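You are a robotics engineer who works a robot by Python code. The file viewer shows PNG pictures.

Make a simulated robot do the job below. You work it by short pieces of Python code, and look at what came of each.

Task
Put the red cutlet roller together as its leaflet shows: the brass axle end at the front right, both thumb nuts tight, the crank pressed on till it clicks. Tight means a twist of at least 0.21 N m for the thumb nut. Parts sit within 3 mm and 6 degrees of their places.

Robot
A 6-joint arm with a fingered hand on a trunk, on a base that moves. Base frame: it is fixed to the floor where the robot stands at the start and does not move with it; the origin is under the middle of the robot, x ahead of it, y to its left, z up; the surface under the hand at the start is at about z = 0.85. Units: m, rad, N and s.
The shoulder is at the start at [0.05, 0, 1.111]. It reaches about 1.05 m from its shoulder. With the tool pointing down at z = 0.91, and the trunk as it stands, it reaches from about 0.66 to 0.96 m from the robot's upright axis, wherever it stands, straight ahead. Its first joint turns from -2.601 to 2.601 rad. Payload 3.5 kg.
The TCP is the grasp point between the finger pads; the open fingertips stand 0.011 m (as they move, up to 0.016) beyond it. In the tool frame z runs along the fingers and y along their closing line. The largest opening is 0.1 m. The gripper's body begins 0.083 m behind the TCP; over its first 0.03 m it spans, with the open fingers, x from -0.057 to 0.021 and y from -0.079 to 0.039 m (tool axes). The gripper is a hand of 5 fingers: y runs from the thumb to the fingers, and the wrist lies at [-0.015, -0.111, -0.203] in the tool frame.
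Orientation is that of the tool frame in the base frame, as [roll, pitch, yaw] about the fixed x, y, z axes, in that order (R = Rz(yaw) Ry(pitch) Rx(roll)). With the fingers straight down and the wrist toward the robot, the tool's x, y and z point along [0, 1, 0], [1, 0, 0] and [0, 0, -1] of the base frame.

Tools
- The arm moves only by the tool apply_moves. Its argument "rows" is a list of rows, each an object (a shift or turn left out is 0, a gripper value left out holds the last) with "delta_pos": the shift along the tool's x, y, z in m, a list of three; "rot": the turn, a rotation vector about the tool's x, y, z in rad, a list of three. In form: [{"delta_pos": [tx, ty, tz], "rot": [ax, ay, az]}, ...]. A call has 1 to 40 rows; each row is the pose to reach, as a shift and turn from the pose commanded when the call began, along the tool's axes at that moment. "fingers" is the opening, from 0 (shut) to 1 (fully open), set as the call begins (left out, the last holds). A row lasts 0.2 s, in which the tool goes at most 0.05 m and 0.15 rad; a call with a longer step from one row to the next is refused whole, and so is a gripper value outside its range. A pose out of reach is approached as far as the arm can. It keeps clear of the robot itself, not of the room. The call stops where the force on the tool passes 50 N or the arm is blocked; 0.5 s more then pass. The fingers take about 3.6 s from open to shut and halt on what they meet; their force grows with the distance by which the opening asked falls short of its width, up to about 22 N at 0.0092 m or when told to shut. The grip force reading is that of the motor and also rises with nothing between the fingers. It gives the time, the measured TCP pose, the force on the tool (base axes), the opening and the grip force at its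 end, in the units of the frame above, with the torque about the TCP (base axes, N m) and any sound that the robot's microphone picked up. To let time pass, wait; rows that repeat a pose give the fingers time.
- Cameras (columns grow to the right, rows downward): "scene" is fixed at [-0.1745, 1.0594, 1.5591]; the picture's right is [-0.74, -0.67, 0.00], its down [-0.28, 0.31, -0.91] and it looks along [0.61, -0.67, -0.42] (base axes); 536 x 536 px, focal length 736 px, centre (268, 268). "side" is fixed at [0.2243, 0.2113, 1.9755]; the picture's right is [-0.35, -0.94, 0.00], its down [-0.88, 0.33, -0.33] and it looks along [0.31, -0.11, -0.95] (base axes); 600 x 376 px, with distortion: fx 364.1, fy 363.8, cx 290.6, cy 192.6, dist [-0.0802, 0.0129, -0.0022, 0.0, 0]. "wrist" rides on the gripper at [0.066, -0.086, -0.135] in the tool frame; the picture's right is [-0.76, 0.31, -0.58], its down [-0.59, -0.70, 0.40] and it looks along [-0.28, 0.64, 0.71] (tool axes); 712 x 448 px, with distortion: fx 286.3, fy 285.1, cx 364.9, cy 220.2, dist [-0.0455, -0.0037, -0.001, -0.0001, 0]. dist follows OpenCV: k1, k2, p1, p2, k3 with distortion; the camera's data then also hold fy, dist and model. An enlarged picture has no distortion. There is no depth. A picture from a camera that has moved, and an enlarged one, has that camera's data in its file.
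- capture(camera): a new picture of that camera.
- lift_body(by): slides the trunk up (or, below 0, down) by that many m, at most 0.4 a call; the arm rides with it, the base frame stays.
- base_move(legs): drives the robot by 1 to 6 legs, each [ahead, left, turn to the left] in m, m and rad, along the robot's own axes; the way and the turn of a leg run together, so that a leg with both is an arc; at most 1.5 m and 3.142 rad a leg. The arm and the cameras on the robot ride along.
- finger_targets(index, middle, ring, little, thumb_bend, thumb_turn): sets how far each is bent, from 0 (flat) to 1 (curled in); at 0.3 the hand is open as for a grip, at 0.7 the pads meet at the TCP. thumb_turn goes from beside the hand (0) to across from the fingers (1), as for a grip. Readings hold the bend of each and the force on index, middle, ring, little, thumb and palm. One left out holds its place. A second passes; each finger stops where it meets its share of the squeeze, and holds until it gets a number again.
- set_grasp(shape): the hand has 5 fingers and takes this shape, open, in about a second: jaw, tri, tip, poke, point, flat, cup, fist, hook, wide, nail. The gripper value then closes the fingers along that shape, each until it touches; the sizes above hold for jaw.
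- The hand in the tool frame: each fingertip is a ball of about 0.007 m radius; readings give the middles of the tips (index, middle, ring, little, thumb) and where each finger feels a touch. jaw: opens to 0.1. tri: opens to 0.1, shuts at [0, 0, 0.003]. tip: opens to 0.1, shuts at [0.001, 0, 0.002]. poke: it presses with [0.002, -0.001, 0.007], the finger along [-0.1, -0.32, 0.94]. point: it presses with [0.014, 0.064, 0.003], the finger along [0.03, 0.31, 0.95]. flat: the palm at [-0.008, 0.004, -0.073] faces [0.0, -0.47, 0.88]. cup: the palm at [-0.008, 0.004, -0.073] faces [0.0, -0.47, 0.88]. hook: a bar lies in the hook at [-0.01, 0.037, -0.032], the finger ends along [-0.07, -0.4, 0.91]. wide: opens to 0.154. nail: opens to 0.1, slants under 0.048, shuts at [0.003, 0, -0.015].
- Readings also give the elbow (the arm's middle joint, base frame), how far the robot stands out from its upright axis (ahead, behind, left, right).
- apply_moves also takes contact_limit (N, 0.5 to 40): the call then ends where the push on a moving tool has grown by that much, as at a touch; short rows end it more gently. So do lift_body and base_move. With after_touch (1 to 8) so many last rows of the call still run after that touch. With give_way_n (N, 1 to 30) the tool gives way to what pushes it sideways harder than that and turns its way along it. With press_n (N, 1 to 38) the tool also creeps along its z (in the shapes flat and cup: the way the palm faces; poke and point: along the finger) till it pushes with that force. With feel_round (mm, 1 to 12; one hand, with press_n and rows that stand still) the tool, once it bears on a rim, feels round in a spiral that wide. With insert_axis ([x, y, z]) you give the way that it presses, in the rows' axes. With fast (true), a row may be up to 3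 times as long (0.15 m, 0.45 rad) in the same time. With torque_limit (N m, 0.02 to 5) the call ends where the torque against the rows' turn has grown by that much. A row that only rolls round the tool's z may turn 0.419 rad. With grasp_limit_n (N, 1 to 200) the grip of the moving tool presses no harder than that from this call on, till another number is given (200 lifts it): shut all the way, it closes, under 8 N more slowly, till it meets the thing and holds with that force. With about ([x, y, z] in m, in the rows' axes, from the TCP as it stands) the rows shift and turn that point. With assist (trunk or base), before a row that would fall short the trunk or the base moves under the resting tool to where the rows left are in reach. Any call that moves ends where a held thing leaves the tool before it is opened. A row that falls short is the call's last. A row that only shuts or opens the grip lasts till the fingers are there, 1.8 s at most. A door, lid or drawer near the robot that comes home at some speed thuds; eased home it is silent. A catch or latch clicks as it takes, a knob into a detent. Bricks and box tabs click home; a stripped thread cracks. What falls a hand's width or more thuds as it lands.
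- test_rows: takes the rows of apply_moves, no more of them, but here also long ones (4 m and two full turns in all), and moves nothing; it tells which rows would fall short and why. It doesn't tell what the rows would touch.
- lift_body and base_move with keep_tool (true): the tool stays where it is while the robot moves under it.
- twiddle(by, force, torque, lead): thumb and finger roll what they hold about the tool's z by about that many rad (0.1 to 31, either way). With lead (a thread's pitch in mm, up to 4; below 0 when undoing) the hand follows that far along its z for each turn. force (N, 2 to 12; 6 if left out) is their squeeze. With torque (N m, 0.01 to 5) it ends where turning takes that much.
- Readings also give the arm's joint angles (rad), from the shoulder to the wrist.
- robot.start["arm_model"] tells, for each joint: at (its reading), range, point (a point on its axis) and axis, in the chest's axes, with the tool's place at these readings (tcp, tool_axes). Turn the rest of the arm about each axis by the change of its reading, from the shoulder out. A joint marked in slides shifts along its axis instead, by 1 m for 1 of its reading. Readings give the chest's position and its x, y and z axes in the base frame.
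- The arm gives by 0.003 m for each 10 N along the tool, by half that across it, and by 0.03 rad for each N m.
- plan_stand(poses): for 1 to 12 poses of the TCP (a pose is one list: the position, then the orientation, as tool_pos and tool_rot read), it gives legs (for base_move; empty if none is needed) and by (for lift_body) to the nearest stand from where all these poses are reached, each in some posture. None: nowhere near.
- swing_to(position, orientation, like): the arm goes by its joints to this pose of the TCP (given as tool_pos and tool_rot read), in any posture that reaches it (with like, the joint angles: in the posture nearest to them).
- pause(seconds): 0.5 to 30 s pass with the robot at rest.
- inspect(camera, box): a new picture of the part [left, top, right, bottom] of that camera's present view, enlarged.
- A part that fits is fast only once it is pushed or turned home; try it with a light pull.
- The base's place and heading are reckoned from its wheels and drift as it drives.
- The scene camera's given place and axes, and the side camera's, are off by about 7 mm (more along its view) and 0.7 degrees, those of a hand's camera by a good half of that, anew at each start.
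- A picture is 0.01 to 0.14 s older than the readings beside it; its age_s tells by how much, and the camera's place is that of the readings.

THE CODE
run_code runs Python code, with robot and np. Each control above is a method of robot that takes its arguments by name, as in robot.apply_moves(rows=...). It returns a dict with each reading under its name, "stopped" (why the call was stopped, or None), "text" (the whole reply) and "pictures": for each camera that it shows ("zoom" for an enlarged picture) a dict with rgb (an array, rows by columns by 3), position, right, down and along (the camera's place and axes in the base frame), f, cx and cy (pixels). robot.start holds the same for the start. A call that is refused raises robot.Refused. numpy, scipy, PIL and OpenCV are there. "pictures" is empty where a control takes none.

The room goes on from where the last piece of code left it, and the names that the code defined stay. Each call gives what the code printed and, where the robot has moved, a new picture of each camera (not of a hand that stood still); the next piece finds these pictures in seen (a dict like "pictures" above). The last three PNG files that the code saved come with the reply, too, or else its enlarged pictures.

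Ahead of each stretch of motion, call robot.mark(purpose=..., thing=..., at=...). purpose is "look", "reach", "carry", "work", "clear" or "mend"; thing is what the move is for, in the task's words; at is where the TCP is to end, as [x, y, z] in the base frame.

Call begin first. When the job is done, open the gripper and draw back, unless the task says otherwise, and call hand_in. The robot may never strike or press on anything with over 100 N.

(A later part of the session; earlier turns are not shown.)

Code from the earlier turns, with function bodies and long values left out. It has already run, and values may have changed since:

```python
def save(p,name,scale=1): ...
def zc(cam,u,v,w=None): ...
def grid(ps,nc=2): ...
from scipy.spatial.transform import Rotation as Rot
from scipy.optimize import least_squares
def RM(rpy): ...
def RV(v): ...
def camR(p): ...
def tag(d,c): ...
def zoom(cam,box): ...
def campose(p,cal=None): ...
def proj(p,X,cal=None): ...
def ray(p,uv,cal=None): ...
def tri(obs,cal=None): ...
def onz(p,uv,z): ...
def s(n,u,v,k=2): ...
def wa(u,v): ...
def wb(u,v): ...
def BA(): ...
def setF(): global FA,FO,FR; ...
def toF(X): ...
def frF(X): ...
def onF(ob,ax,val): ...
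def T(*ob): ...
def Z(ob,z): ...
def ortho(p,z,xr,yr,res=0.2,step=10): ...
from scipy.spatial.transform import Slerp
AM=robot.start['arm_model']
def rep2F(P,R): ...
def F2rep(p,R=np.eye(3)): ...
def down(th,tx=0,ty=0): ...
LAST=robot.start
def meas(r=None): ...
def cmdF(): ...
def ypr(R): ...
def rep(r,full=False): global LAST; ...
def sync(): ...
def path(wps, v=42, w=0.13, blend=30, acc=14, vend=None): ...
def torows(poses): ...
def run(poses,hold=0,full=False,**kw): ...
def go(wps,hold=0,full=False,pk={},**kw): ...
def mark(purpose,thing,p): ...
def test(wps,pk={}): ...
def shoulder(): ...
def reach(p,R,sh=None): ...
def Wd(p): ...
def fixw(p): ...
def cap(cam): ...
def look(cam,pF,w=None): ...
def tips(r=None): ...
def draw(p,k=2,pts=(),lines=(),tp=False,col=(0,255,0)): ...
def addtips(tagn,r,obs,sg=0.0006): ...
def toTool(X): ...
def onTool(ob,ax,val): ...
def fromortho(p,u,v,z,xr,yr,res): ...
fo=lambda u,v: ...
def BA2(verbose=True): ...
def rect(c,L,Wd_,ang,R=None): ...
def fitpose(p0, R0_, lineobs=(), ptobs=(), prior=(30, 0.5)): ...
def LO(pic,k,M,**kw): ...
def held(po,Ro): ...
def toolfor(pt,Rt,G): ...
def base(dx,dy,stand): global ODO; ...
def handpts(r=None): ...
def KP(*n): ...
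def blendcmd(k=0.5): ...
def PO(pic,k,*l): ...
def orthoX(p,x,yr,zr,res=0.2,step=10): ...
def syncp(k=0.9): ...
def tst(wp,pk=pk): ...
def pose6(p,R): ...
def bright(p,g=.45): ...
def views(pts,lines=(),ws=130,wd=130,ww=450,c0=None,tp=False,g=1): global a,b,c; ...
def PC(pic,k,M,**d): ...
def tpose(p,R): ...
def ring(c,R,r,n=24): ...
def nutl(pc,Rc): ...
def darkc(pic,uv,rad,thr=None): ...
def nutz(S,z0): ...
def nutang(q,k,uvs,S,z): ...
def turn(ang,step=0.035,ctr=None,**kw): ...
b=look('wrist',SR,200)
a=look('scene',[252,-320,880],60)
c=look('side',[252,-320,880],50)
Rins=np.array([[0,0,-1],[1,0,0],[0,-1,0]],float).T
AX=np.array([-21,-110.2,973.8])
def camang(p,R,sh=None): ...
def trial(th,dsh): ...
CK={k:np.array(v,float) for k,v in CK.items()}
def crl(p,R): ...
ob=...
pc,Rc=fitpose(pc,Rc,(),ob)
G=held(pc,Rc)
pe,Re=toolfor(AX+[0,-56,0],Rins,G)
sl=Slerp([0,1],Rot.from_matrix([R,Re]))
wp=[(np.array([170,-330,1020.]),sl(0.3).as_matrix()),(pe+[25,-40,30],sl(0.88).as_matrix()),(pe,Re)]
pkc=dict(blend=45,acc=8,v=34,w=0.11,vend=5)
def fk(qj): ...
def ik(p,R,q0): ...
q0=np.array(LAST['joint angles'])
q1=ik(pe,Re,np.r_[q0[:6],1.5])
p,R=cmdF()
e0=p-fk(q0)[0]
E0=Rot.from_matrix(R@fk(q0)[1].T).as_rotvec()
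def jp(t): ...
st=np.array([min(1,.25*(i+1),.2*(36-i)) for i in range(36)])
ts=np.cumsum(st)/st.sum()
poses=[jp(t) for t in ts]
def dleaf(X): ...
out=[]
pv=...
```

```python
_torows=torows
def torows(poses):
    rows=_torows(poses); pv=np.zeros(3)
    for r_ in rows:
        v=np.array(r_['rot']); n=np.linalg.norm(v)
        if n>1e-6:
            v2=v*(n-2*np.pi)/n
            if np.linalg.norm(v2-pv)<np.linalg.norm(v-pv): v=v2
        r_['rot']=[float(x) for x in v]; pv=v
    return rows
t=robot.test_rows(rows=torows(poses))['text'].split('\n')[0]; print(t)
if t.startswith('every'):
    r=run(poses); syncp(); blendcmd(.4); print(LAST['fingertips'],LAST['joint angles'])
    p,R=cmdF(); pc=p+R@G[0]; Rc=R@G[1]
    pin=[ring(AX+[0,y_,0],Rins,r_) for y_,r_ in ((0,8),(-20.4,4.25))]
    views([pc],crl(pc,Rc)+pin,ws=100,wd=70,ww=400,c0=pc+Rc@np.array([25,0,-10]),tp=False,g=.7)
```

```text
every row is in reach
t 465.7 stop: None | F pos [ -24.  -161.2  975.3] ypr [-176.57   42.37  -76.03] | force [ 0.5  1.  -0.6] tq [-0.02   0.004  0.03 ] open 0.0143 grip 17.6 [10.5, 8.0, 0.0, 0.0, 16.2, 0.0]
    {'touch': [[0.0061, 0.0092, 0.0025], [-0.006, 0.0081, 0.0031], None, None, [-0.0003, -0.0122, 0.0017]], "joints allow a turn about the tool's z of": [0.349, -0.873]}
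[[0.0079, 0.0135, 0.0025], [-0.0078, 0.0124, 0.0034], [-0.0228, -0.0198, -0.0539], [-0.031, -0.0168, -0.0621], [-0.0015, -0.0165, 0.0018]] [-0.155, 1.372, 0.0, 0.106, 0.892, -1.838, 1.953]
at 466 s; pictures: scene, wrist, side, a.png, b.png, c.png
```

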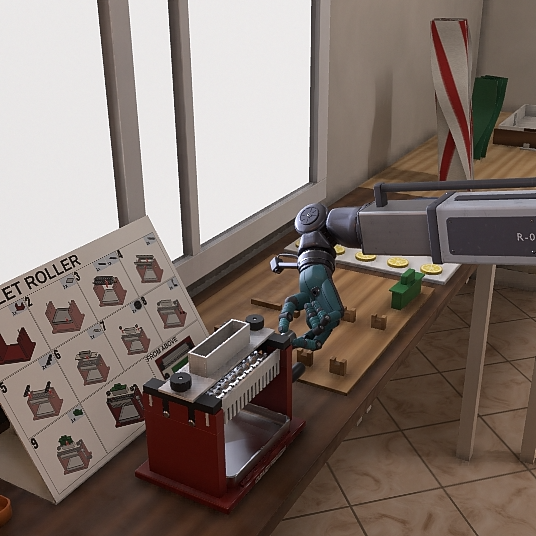

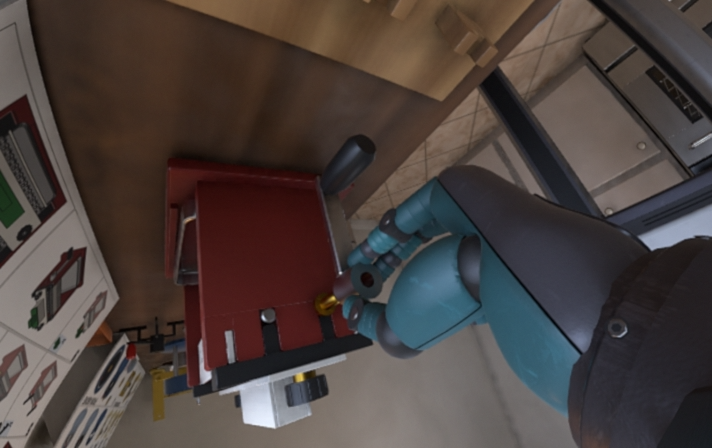

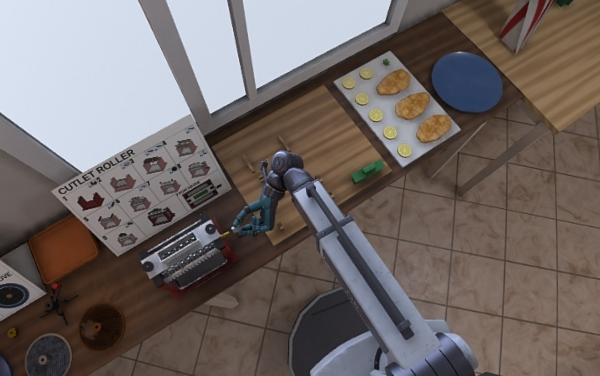

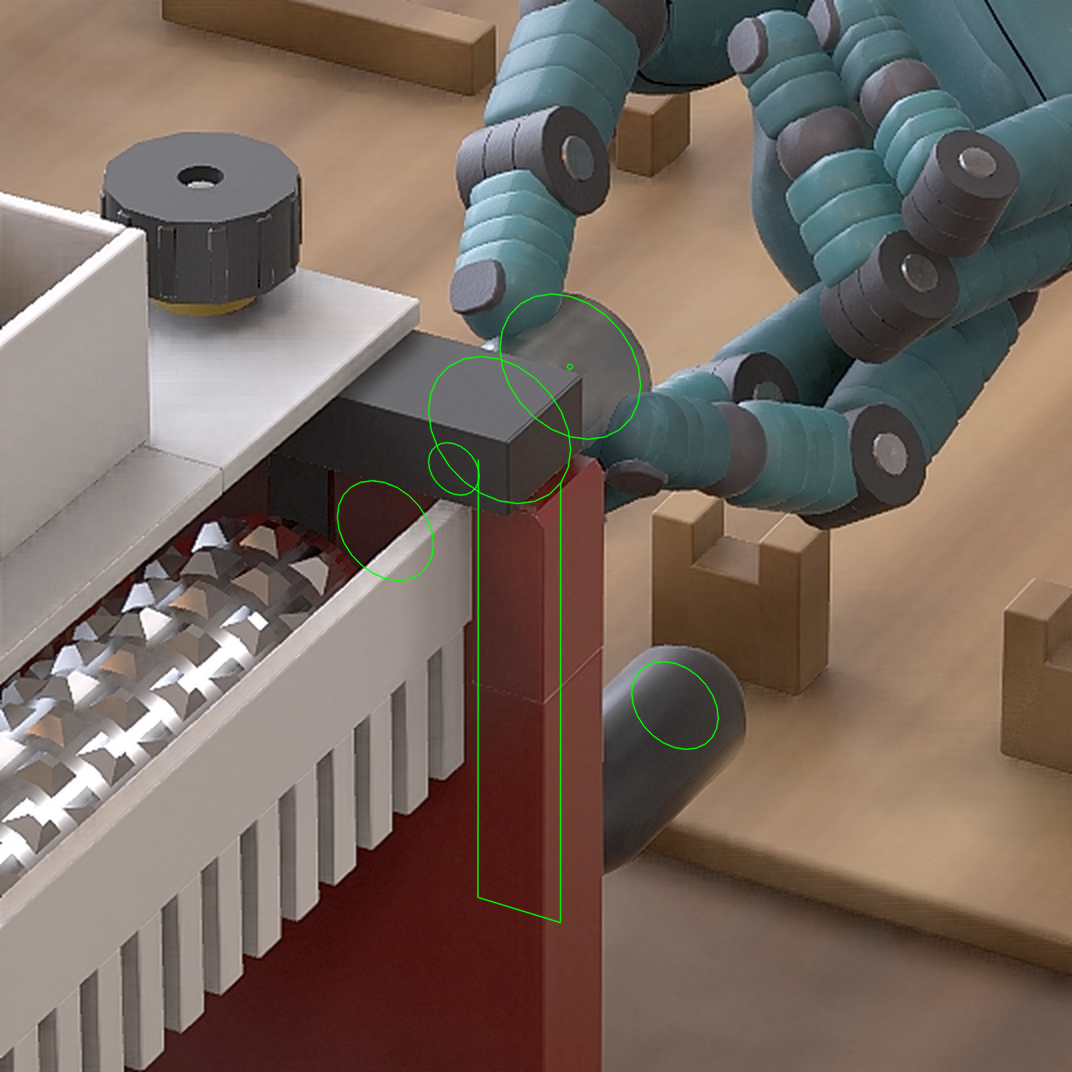

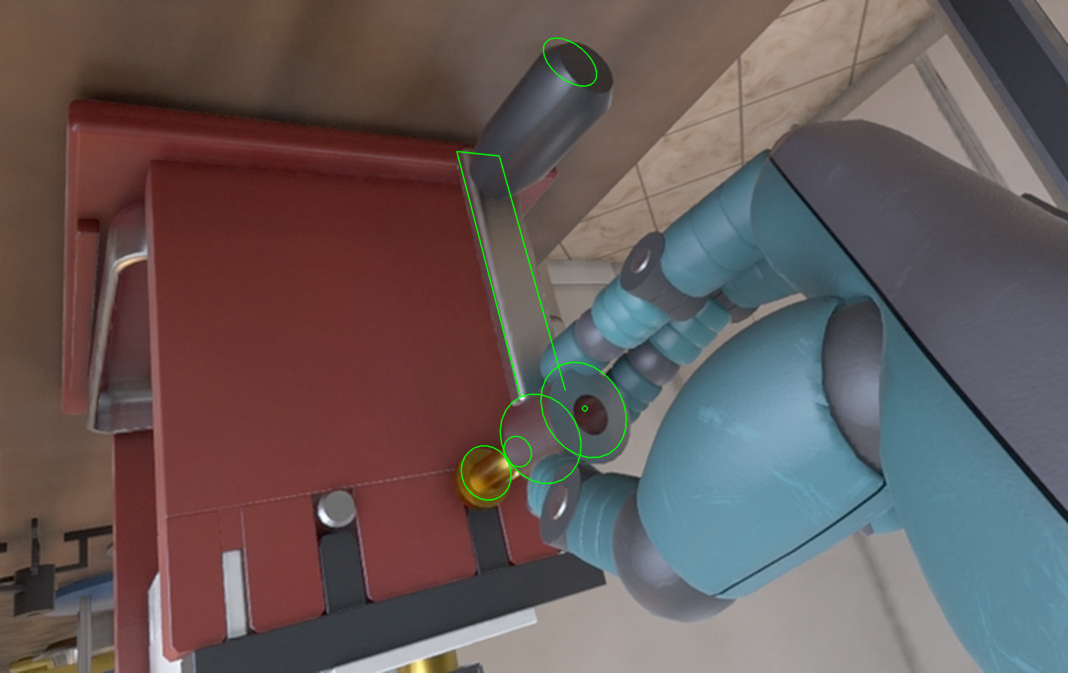

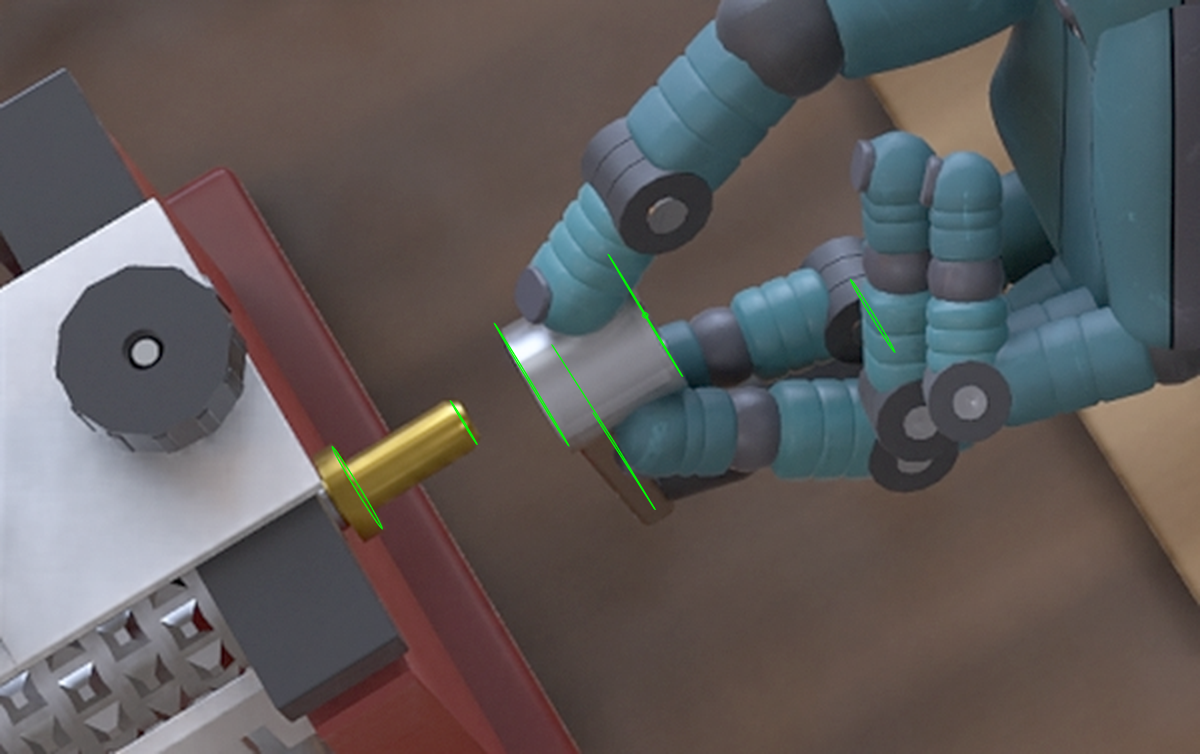

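```python
print(pc,Rot.from_matrix(Rc@Rins.T).as_rotvec(degrees=True))
c2=look('side',[-24,-140,968],36); b2=look('wrist',[-8,-135,973],150); a2=look('scene',[-24,-175,940],70)
save(draw(bright(c2,.7),2),'c.png'); save(draw(bright(b2,.5),2),'b.png'); save(draw(bright(a2,.7),2),'a.png')
```

```text
[ -21.6014 -165.3803  974.0848] [ 0.0673 -0.0916 -0.0505]
at 466 s; pictures: c.png, b.png, a.png
```

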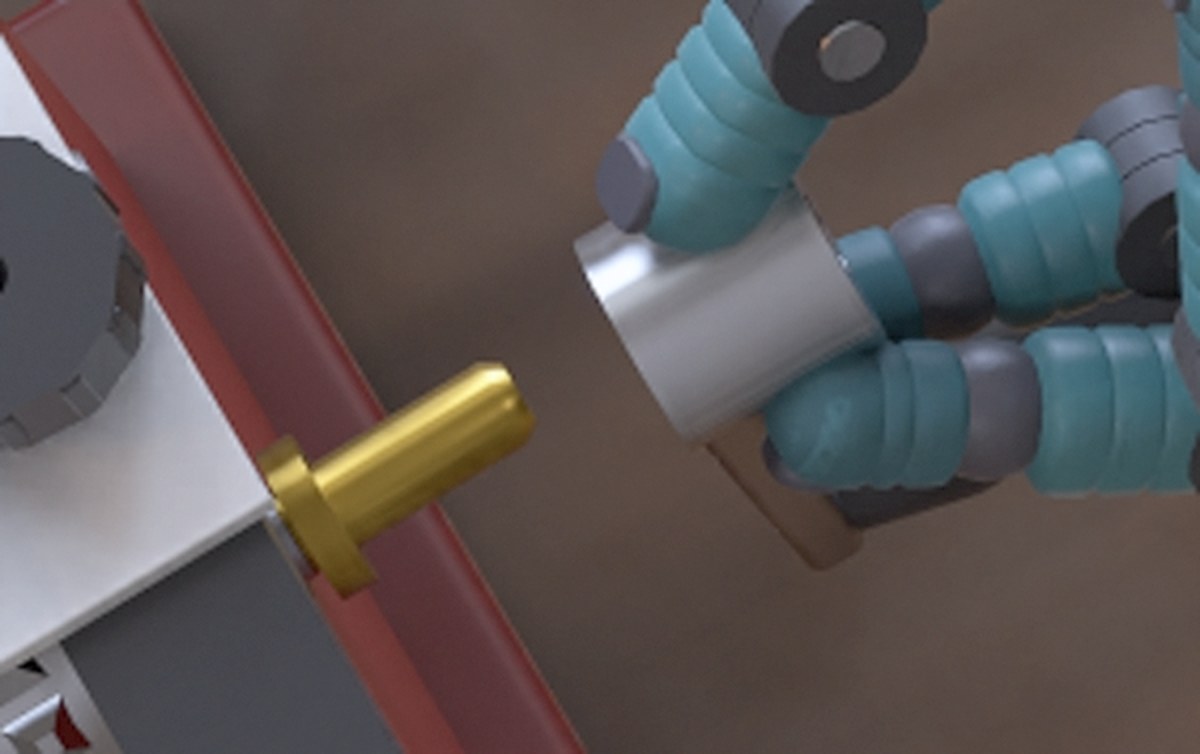

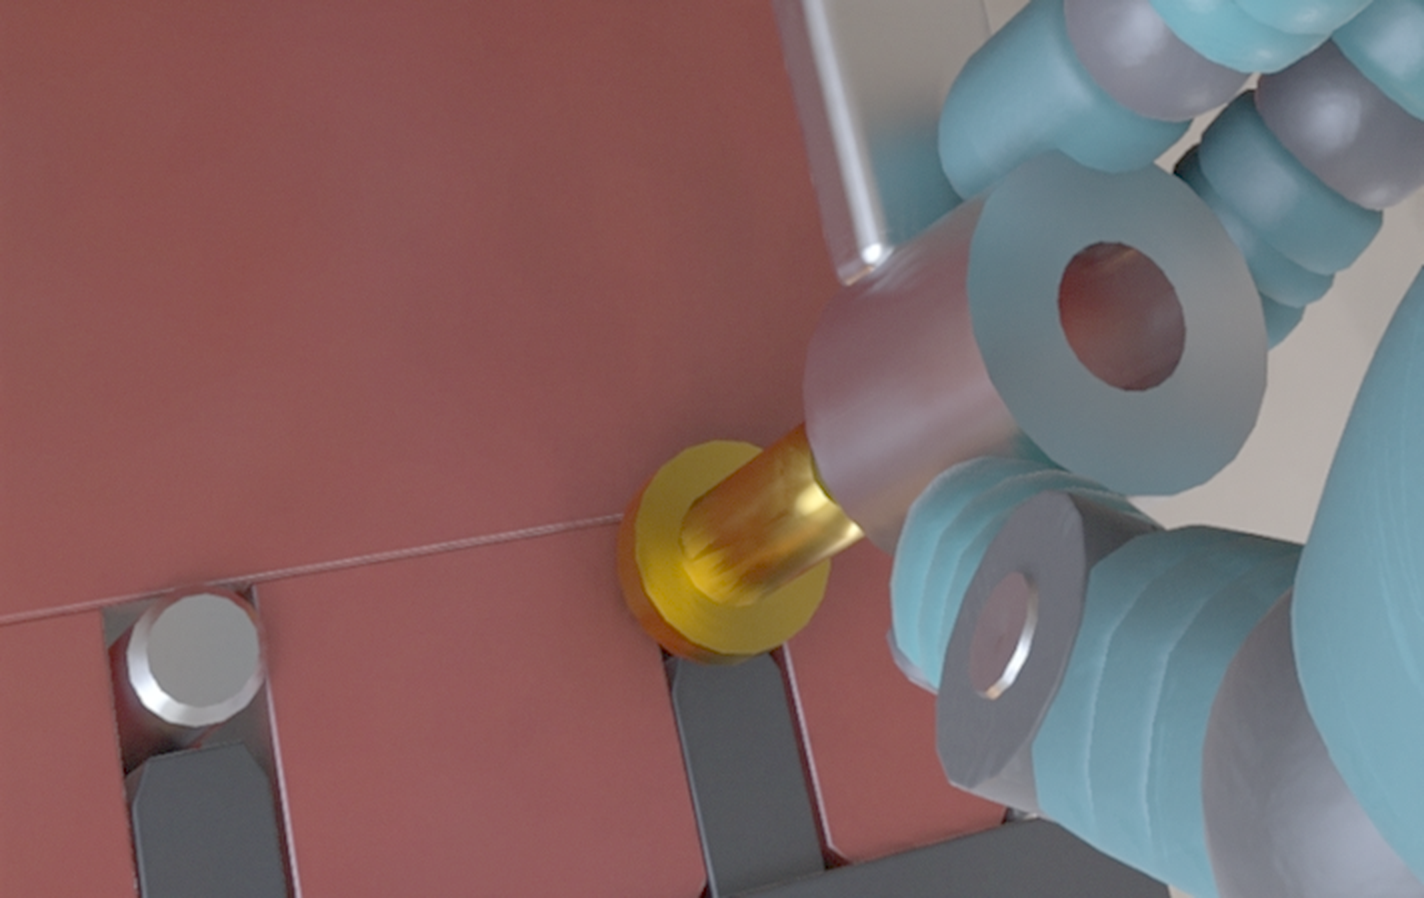

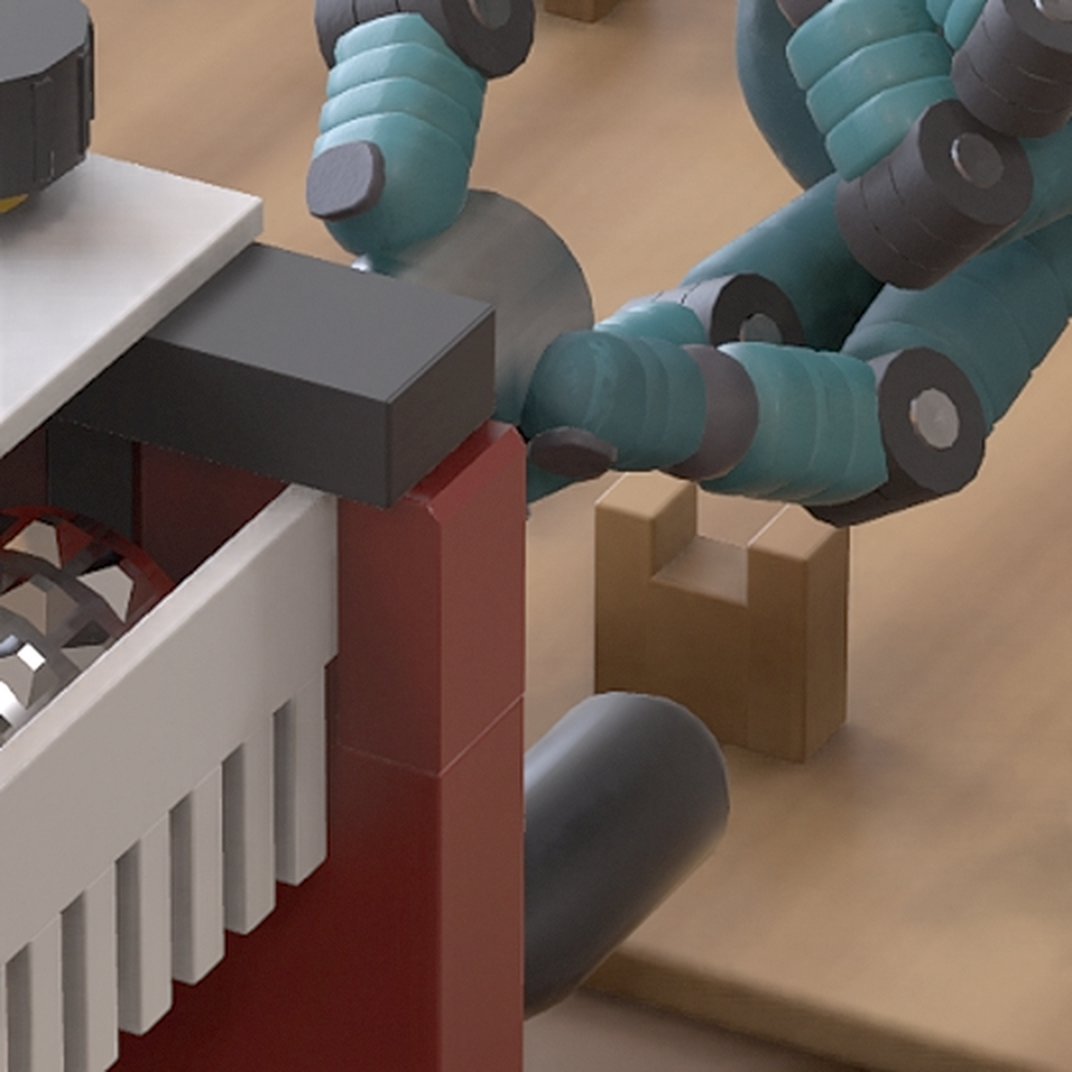

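```python
def dring(pic,uv,cen,R,r_,off):
    P_=proj(pic,Wd(np.array(ring(cen+off,R,r_,180)))); d=np.linalg.norm(P_-uv,axis=1); i=min(max(d.argmin(),1),179); t=P_[i+1]-P_[i-1]; t/=np.linalg.norm(t); v=uv-P_[i]
    return t[0]*v[1]-t[1]*v[0]
def relfit(pc,Rc,pts,rings,pinpts,pinrings):
    def res(x):
        p=pc+x[:3]; R=RV(x[3:6])@Rc; A=AX+x[9:12]; r=[]
        def sc(pic,X): return np.linalg.norm(Wd(X)-campose(pic)[0])*1000/pic['f']/0.2
        off=lambda pic: x[6:9] if pic['cam']=='wrist' else np.zeros(3)
        for pic,uv,X in pts: r.extend((proj(pic,Wd(p+R@X+off(pic)))-uv)*sc(pic,p)*(1 if X[0]<20 else .4))
        for pic,uv,X in rings: r.append(dring(pic,uv,p+R@np.array([X[0],0,X[1]]),R,X[2],off(pic))*sc(pic,p)*(1 if X[0]<20 else .3))
        for pic,uv,X in pinpts: r.extend((proj(pic,Wd(A+X+off(pic)))-uv)*sc(pic,A))
        for pic,uv,X in pinrings: r.append(dring(pic,uv,A+[0,X[0],0],Rins,X[1],off(pic))*sc(pic,A))
        return np.r_[r,x[:3]/10,x[3:6]/.1,x[6:9]/1.5,x[9:12]/[1,1,.3]]
    s_=least_squares(res,np.zeros(12),x_scale=[1]*3+[.01]*3+[1]*6,diff_step=None,jac='3-point'); x=s_.x
    p=pc+x[:3]; R=RV(x[3:6])@Rc; A=AX+x[9:12]
    print('hub',np.round(p,2),'inner face',np.round(p+R@CK['hb'],2),'rot',np.round(Rot.from_matrix(R@Rins.T).as_rotvec(degrees=True),2),'pin',np.round(A,2),'woff',np.round(x[6:9],2)); print(np.round(s_.fun[:-12],1))
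    return p,R,A,x[6:9]
pts=PO(b2,2,((1122,316),[0,0,0]))+PO(c2,2,((630.5,340),[0,0,-22]))+PO(b,1.5,((577,68),CK['ht']))
rings=PO(b2,2,*[(uv,[0,0,12]) for uv in [(968,280),(1000,395),(1150,496),(1230,460),(1267,350),(1230,235),(1030,160)]])+PO(b2,2,*[(uv,[0,-22,12]) for uv in [(805,385),(815,460),(850,517),(826,308)]])+PO(a2,2,*[(uv,[0,0,12]) for uv in [(500,193),(555,230),(587,290)]])
pinpts=PO(c2,2,((336,506),[0,0,0]))+PO(b2,2,((733,547),[0,0,0]))
pc2,Rc2,A,woff=relfit(pc,Rc,pts,rings,pinpts,[])
print(np.round(toF(onz(c2,np.array([519,392])/2,.9738))*1000,2),np.round(toF(onz(c2,np.array([336,506])/2,.9738))*1000,2))
for uv in [(400,410),(447,490),(573,241),(688,439),(793,180),(886,338),(610,219),(760,398)]: print(uv,np.round(toF(onz(c2,np.array(uv)/2,.9738))*1000,2))
pin=lambda A:[ring(A+[0,y_,0],Rins,r_) for y_,r_ in ((0,8.7),(0,4.7),(-19,4.7))]
save(draw(bright(c2,.7),2,[],crl(pc2,Rc2)+pin(A)),'c.png'); save(draw(bright(b2,.5),2,[],crl(pc2+woff,Rc2)+pin(A+woff)),'b.png'); save(draw(bright(b,.5),2,[],crl(pc2+woff,Rc2)+pin(A+woff)),'a.png')
```

```text
hub [ -23.57 -165.75  974.59] inner face [ -22.51 -143.77  974.28] rot [-0.84 -1.78 -2.73] pin [ -20.81 -110.48  973.98] woff [0.38 1.05 1.07]
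[ 0.  -0.2  0.9  0.2  0.1 -0.2 -0.2  0.   0.  -1.  -0.1  0.6 -0.5 -0.6 -0.  -1.1  0.3 -0.7 -0.4  1.1 -1.4 -0.7  1.2 -1.1]
[ -20.82 -131.64  973.8 ] [ -21.03 -110.64  973.8 ]
(400, 410) [ -15.98 -120.76  973.8 ]
(447, 490) [ -25.6  -120.71  973.8 ]
(573, 241) [ -10.31 -143.82  973.8 ]
(688, 439) [ -34.1  -143.44  973.8 ]
(793, 180) [ -16.82 -165.51  973.8 ]
(886, 338) [ -35.9 -165.2  973.8]
(610, 219) [ -10.35 -148.06  973.8 ]
(760, 398) [ -34.38 -151.56  973.8 ]
at 466 s; pictures: c.png, b.png, a.png
```

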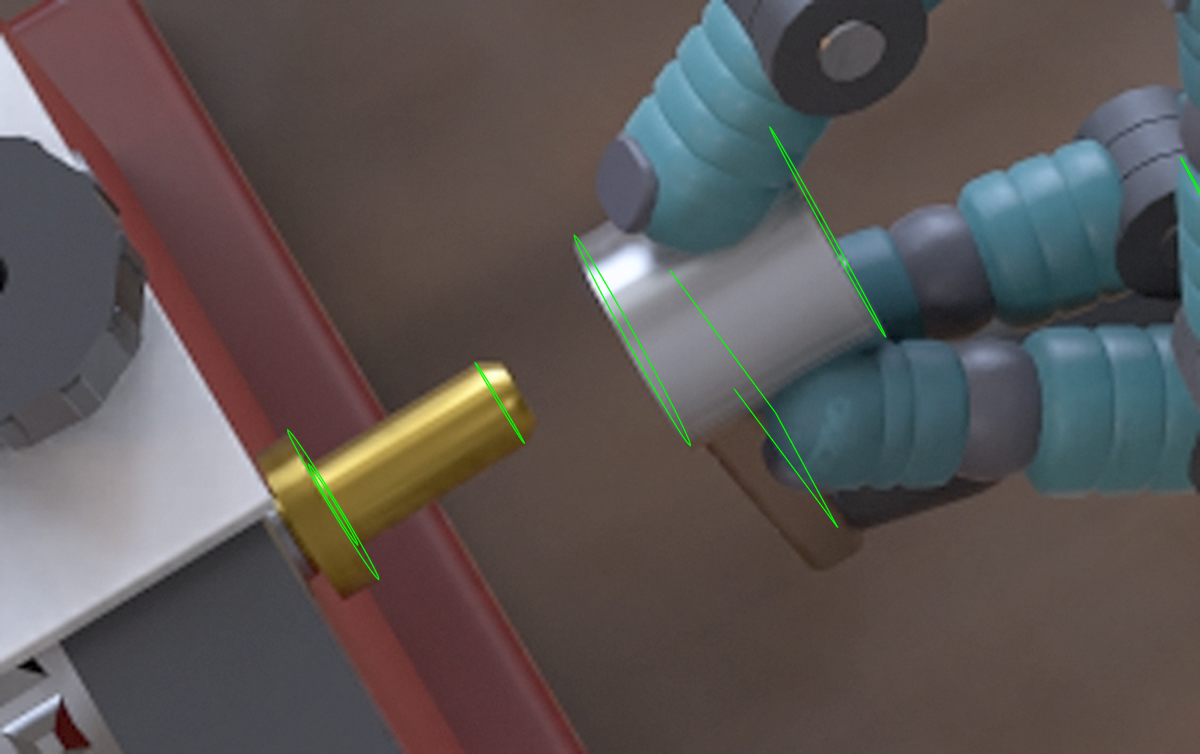

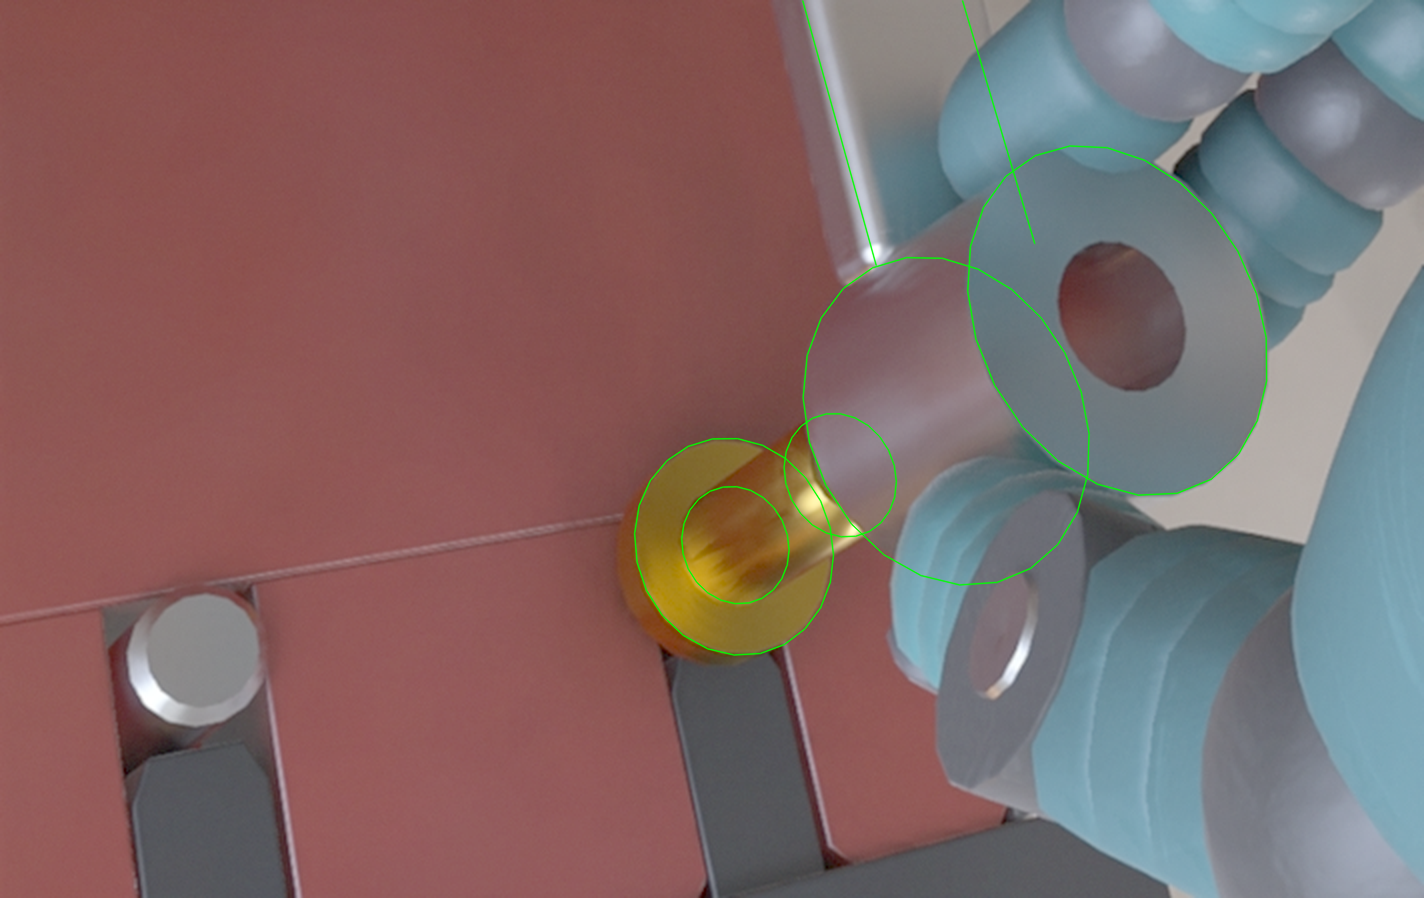

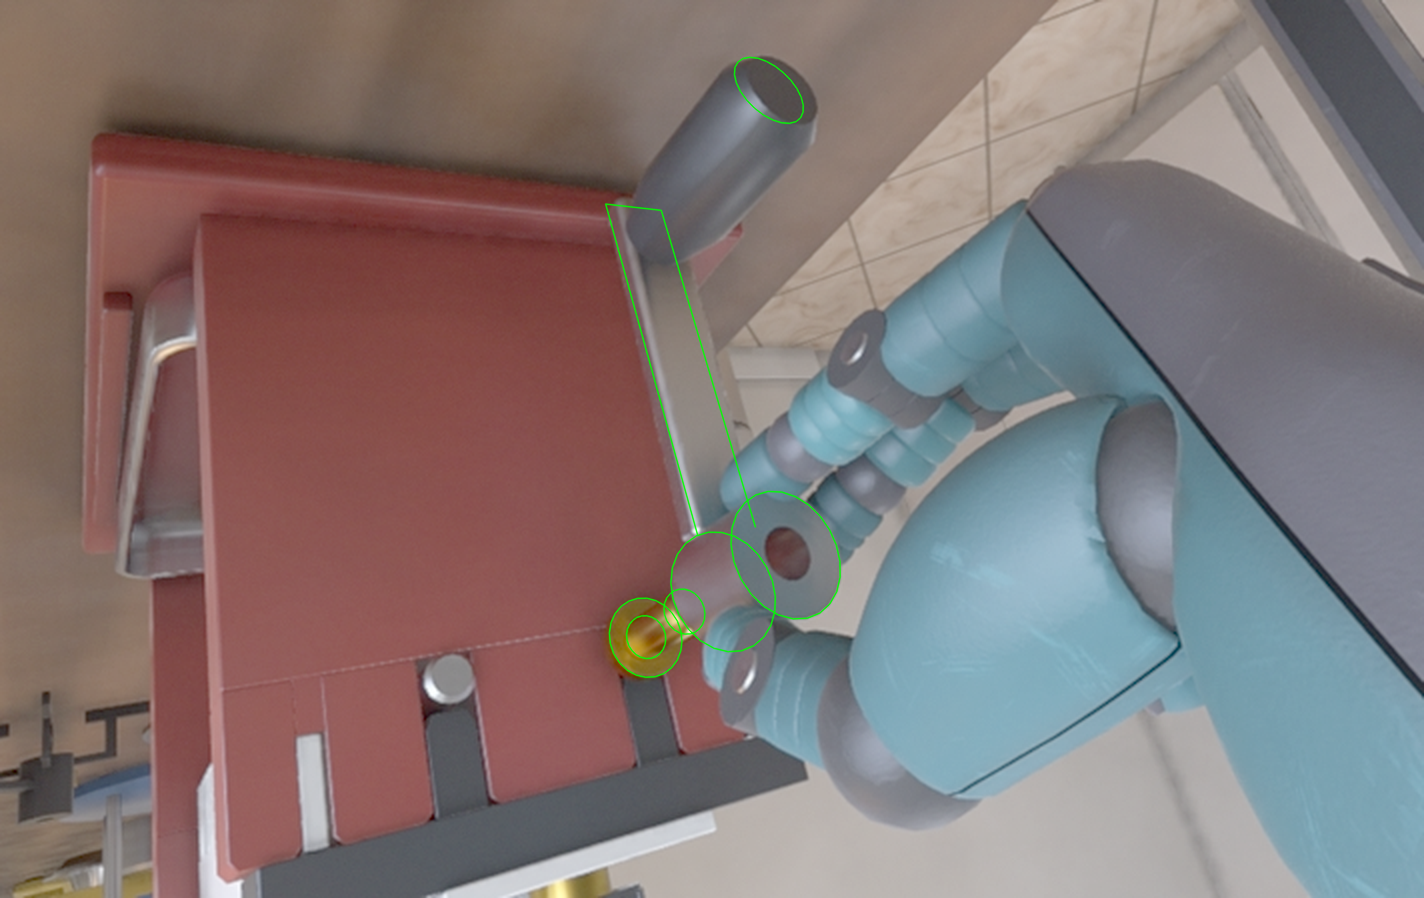

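```python
pts2=pts+PO(c2,2,((819,574),[87,-7.2,-22]),((866,546),[87,-7.2,-15.8]))
rings2=rings+PO(c2,2,((584,260),[0,-22,12]),((677,420),[0,-22,12]),((793,180),[0,0,12]),((876,321),[0,0,12]))*3
pc2,Rc2,A,woff=relfit(pc,Rc,pts2,rings2,pinpts,[])
rv=Rot.from_matrix(Rc2@Rins.T).as_rotvec(degrees=True); rv[2]=0.5*rv[2]+0.5*(-1.0); Rc3=RV(np.radians(rv))@Rins
pi_=pc2+Rc2@CK['hb']; pc3=pi_-Rc3@CK['hb']; print(rv)
G=held(pc3,Rc3)
A=np.array([A[0]+0.1,-110.6,A[2]])
mark('carry','crank',toolfor(A+[0,-22,0],Rins,G)[0])
r=go([toolfor(A+[0,-45.3,0],Rins,G)],pk=dict(acc=3,v=4,vend=1.5),contact_limit=4)
p,R=meas(); pc=p+R@G[0]; Rc=R@G[1]; print(pc,pc+Rc@CK['hb'],Rot.from_matrix(Rc@Rins.T).as_rotvec(degrees=True))
def cviews():
    global a2,b2,c2
    c2=look('side',[-24,-135,968],36); b2=look('wrist',[-8,-130,973],150)
    save(draw(bright(c2,.7),2,[],[[A+[0,-y_,0] for y_ in (0,60)]]),'c.png'); save(draw(bright(b2,.5),2,[A+woff,pc+woff],crl(pc+woff,Rc)),'b.png')
cviews()
```

```text
hub [ -23.23 -165.65  974.78] inner face [ -22.85 -143.66  974.23] rot [-1.44  0.01 -0.99] pin [ -20.77 -110.44  974.08] woff [0.44 0.67 0.97]
[-0.7 -0.   1.3  2.   2.9 -0.6 -2.2  0.  -1.6 -0.4 -2.  -2.2 -0.6 -0.8 -0.4 -0.1 -0.8  0.2  0.9 -0.1  0.8 -0.6 -0.5  0.7 -1.2 -1.2 -0.   0.9 -1.2 -1.2 -0.
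  0.9 -1.2 -1.2 -0.   0.9 -1.8 -0.9  1.5 -1.4]
[-1.4386  0.0139 -0.9948]
t 466.8 stop: None | F pos [ -21.3 -151.6  975. ] ypr [-176.7    42.14  -77.32] | force [-0.1 -1.5 -1.1] tq [-0.014 -0.017 -0.03 ] open 0.0143 grip 18.3 [10.4, 6.9, 0.0, 0.0, 15.0, 0.1]
    {'touch': [[0.0071, 0.0088, 0.002], [-0.0062, 0.0066, 0.0027], None, None, [0.0002, -0.0128, 0.0034]], "joints allow a turn about the tool's z of": [0.349, -1.047]}
[ -20.5005 -156.0262  974.4232] [ -20.4778 -134.0268  974.2567] [-0.4338 -0.2159 -0.0581]
at 467 s; pictures: scene, wrist, side, c.png, b.png
```

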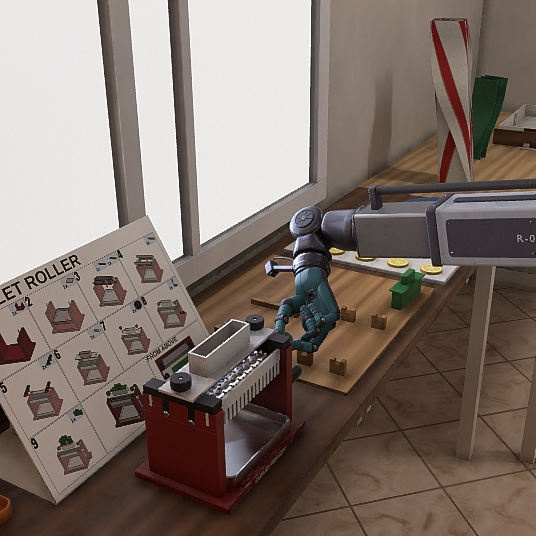

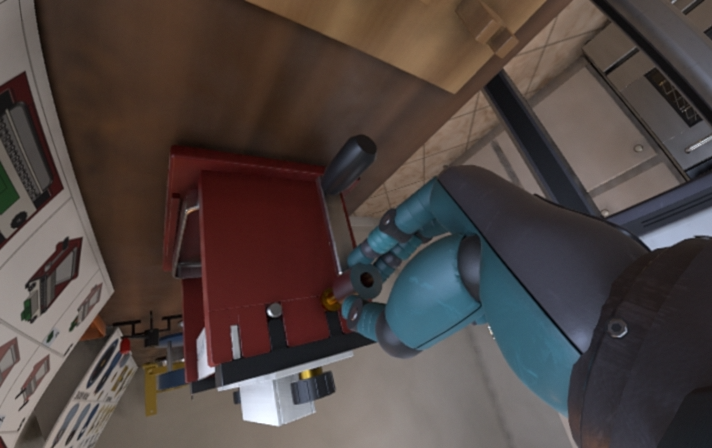

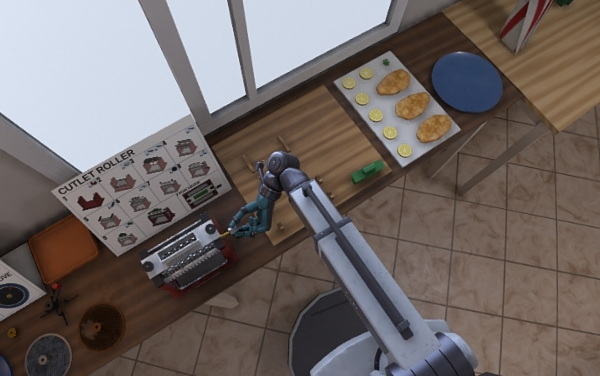

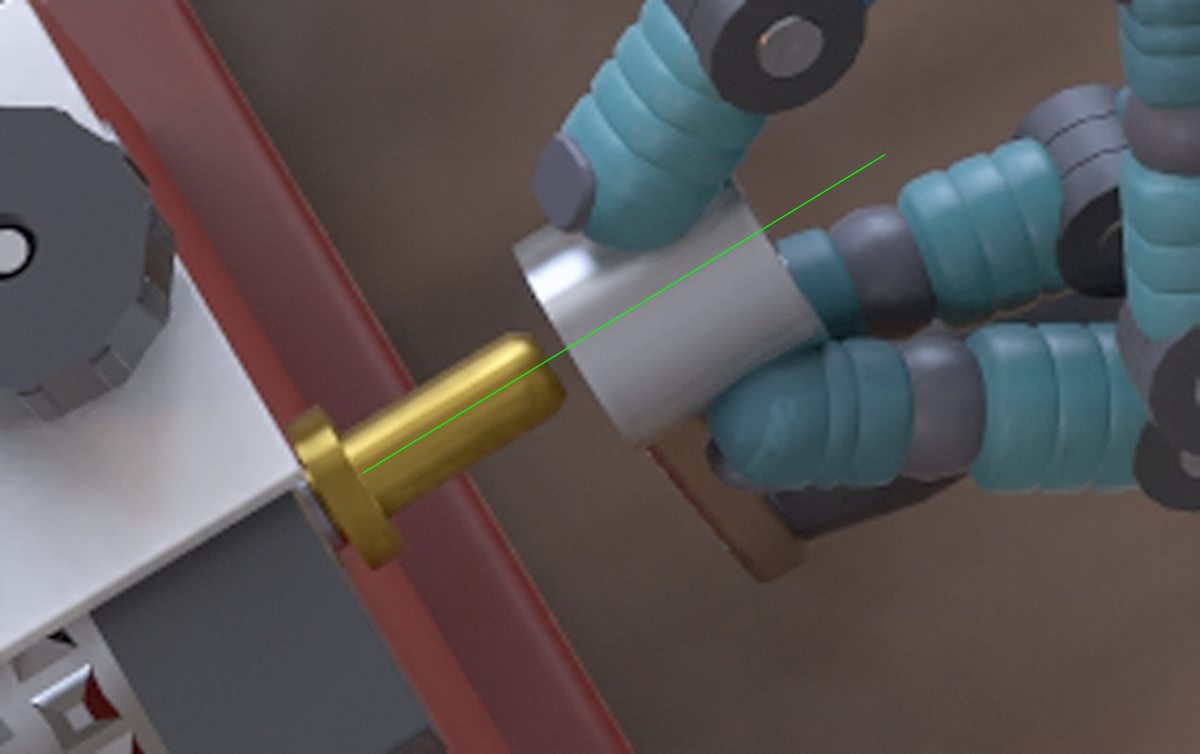

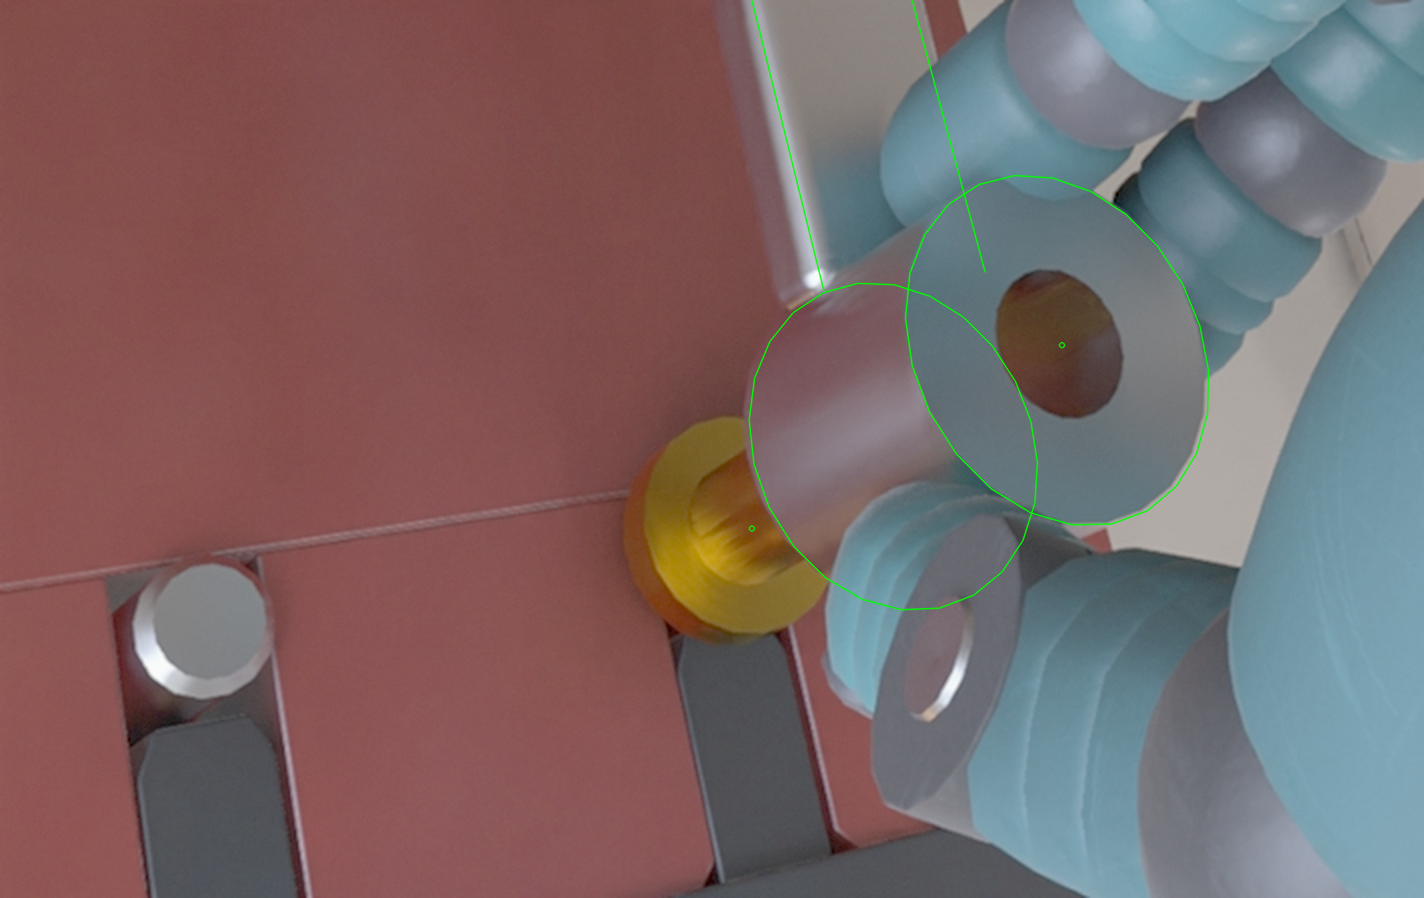

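```python
mark('work','crank',toolfor(A+[0,-22,0],Rins,G)[0])
r=run([toolfor(A+[0,-y_,0],Rins,G) for y_ in (44,42.5,41,39.5,37.5,35,32.5,30,27.5,25.5,24)],contact_limit=6,full=False)
p,R=meas(); pc=p+R@G[0]; Rc=R@G[1]; print(pc,pc+Rc@CK['hb'],Rot.from_matrix(Rc@Rins.T).as_rotvec(degrees=True)); print([l for l in r['text'].split('\n') if 'sound' in l or 'click' in l])
cviews()
```

```text
t 469.3 stop: None | F pos [ -21.3 -130.3  974.2] ypr [-176.79   42.15  -77.49] | force [-0.7 -0.2  0.2] tq [ 0.    0.   -0.01] open 0.0143 grip 18.2 [10.5, 6.3, 0.0, 0.1, 15.6, 0.1]
    {'touch': [[0.0077, 0.0079, 0.0036], [-0.0062, 0.0071, 0.0028], None, None, [0.0013, -0.0132, 0.0033]], "joints allow a turn about the tool's z of": [0.349, -1.047]}
[ -20.4414 -134.645   973.6143] [ -20.4442 -112.6453  973.4979] [-0.3031 -0.2846  0.008 ]
[]
at 469 s; pictures: scene, wrist, side, c.png, b.png
```

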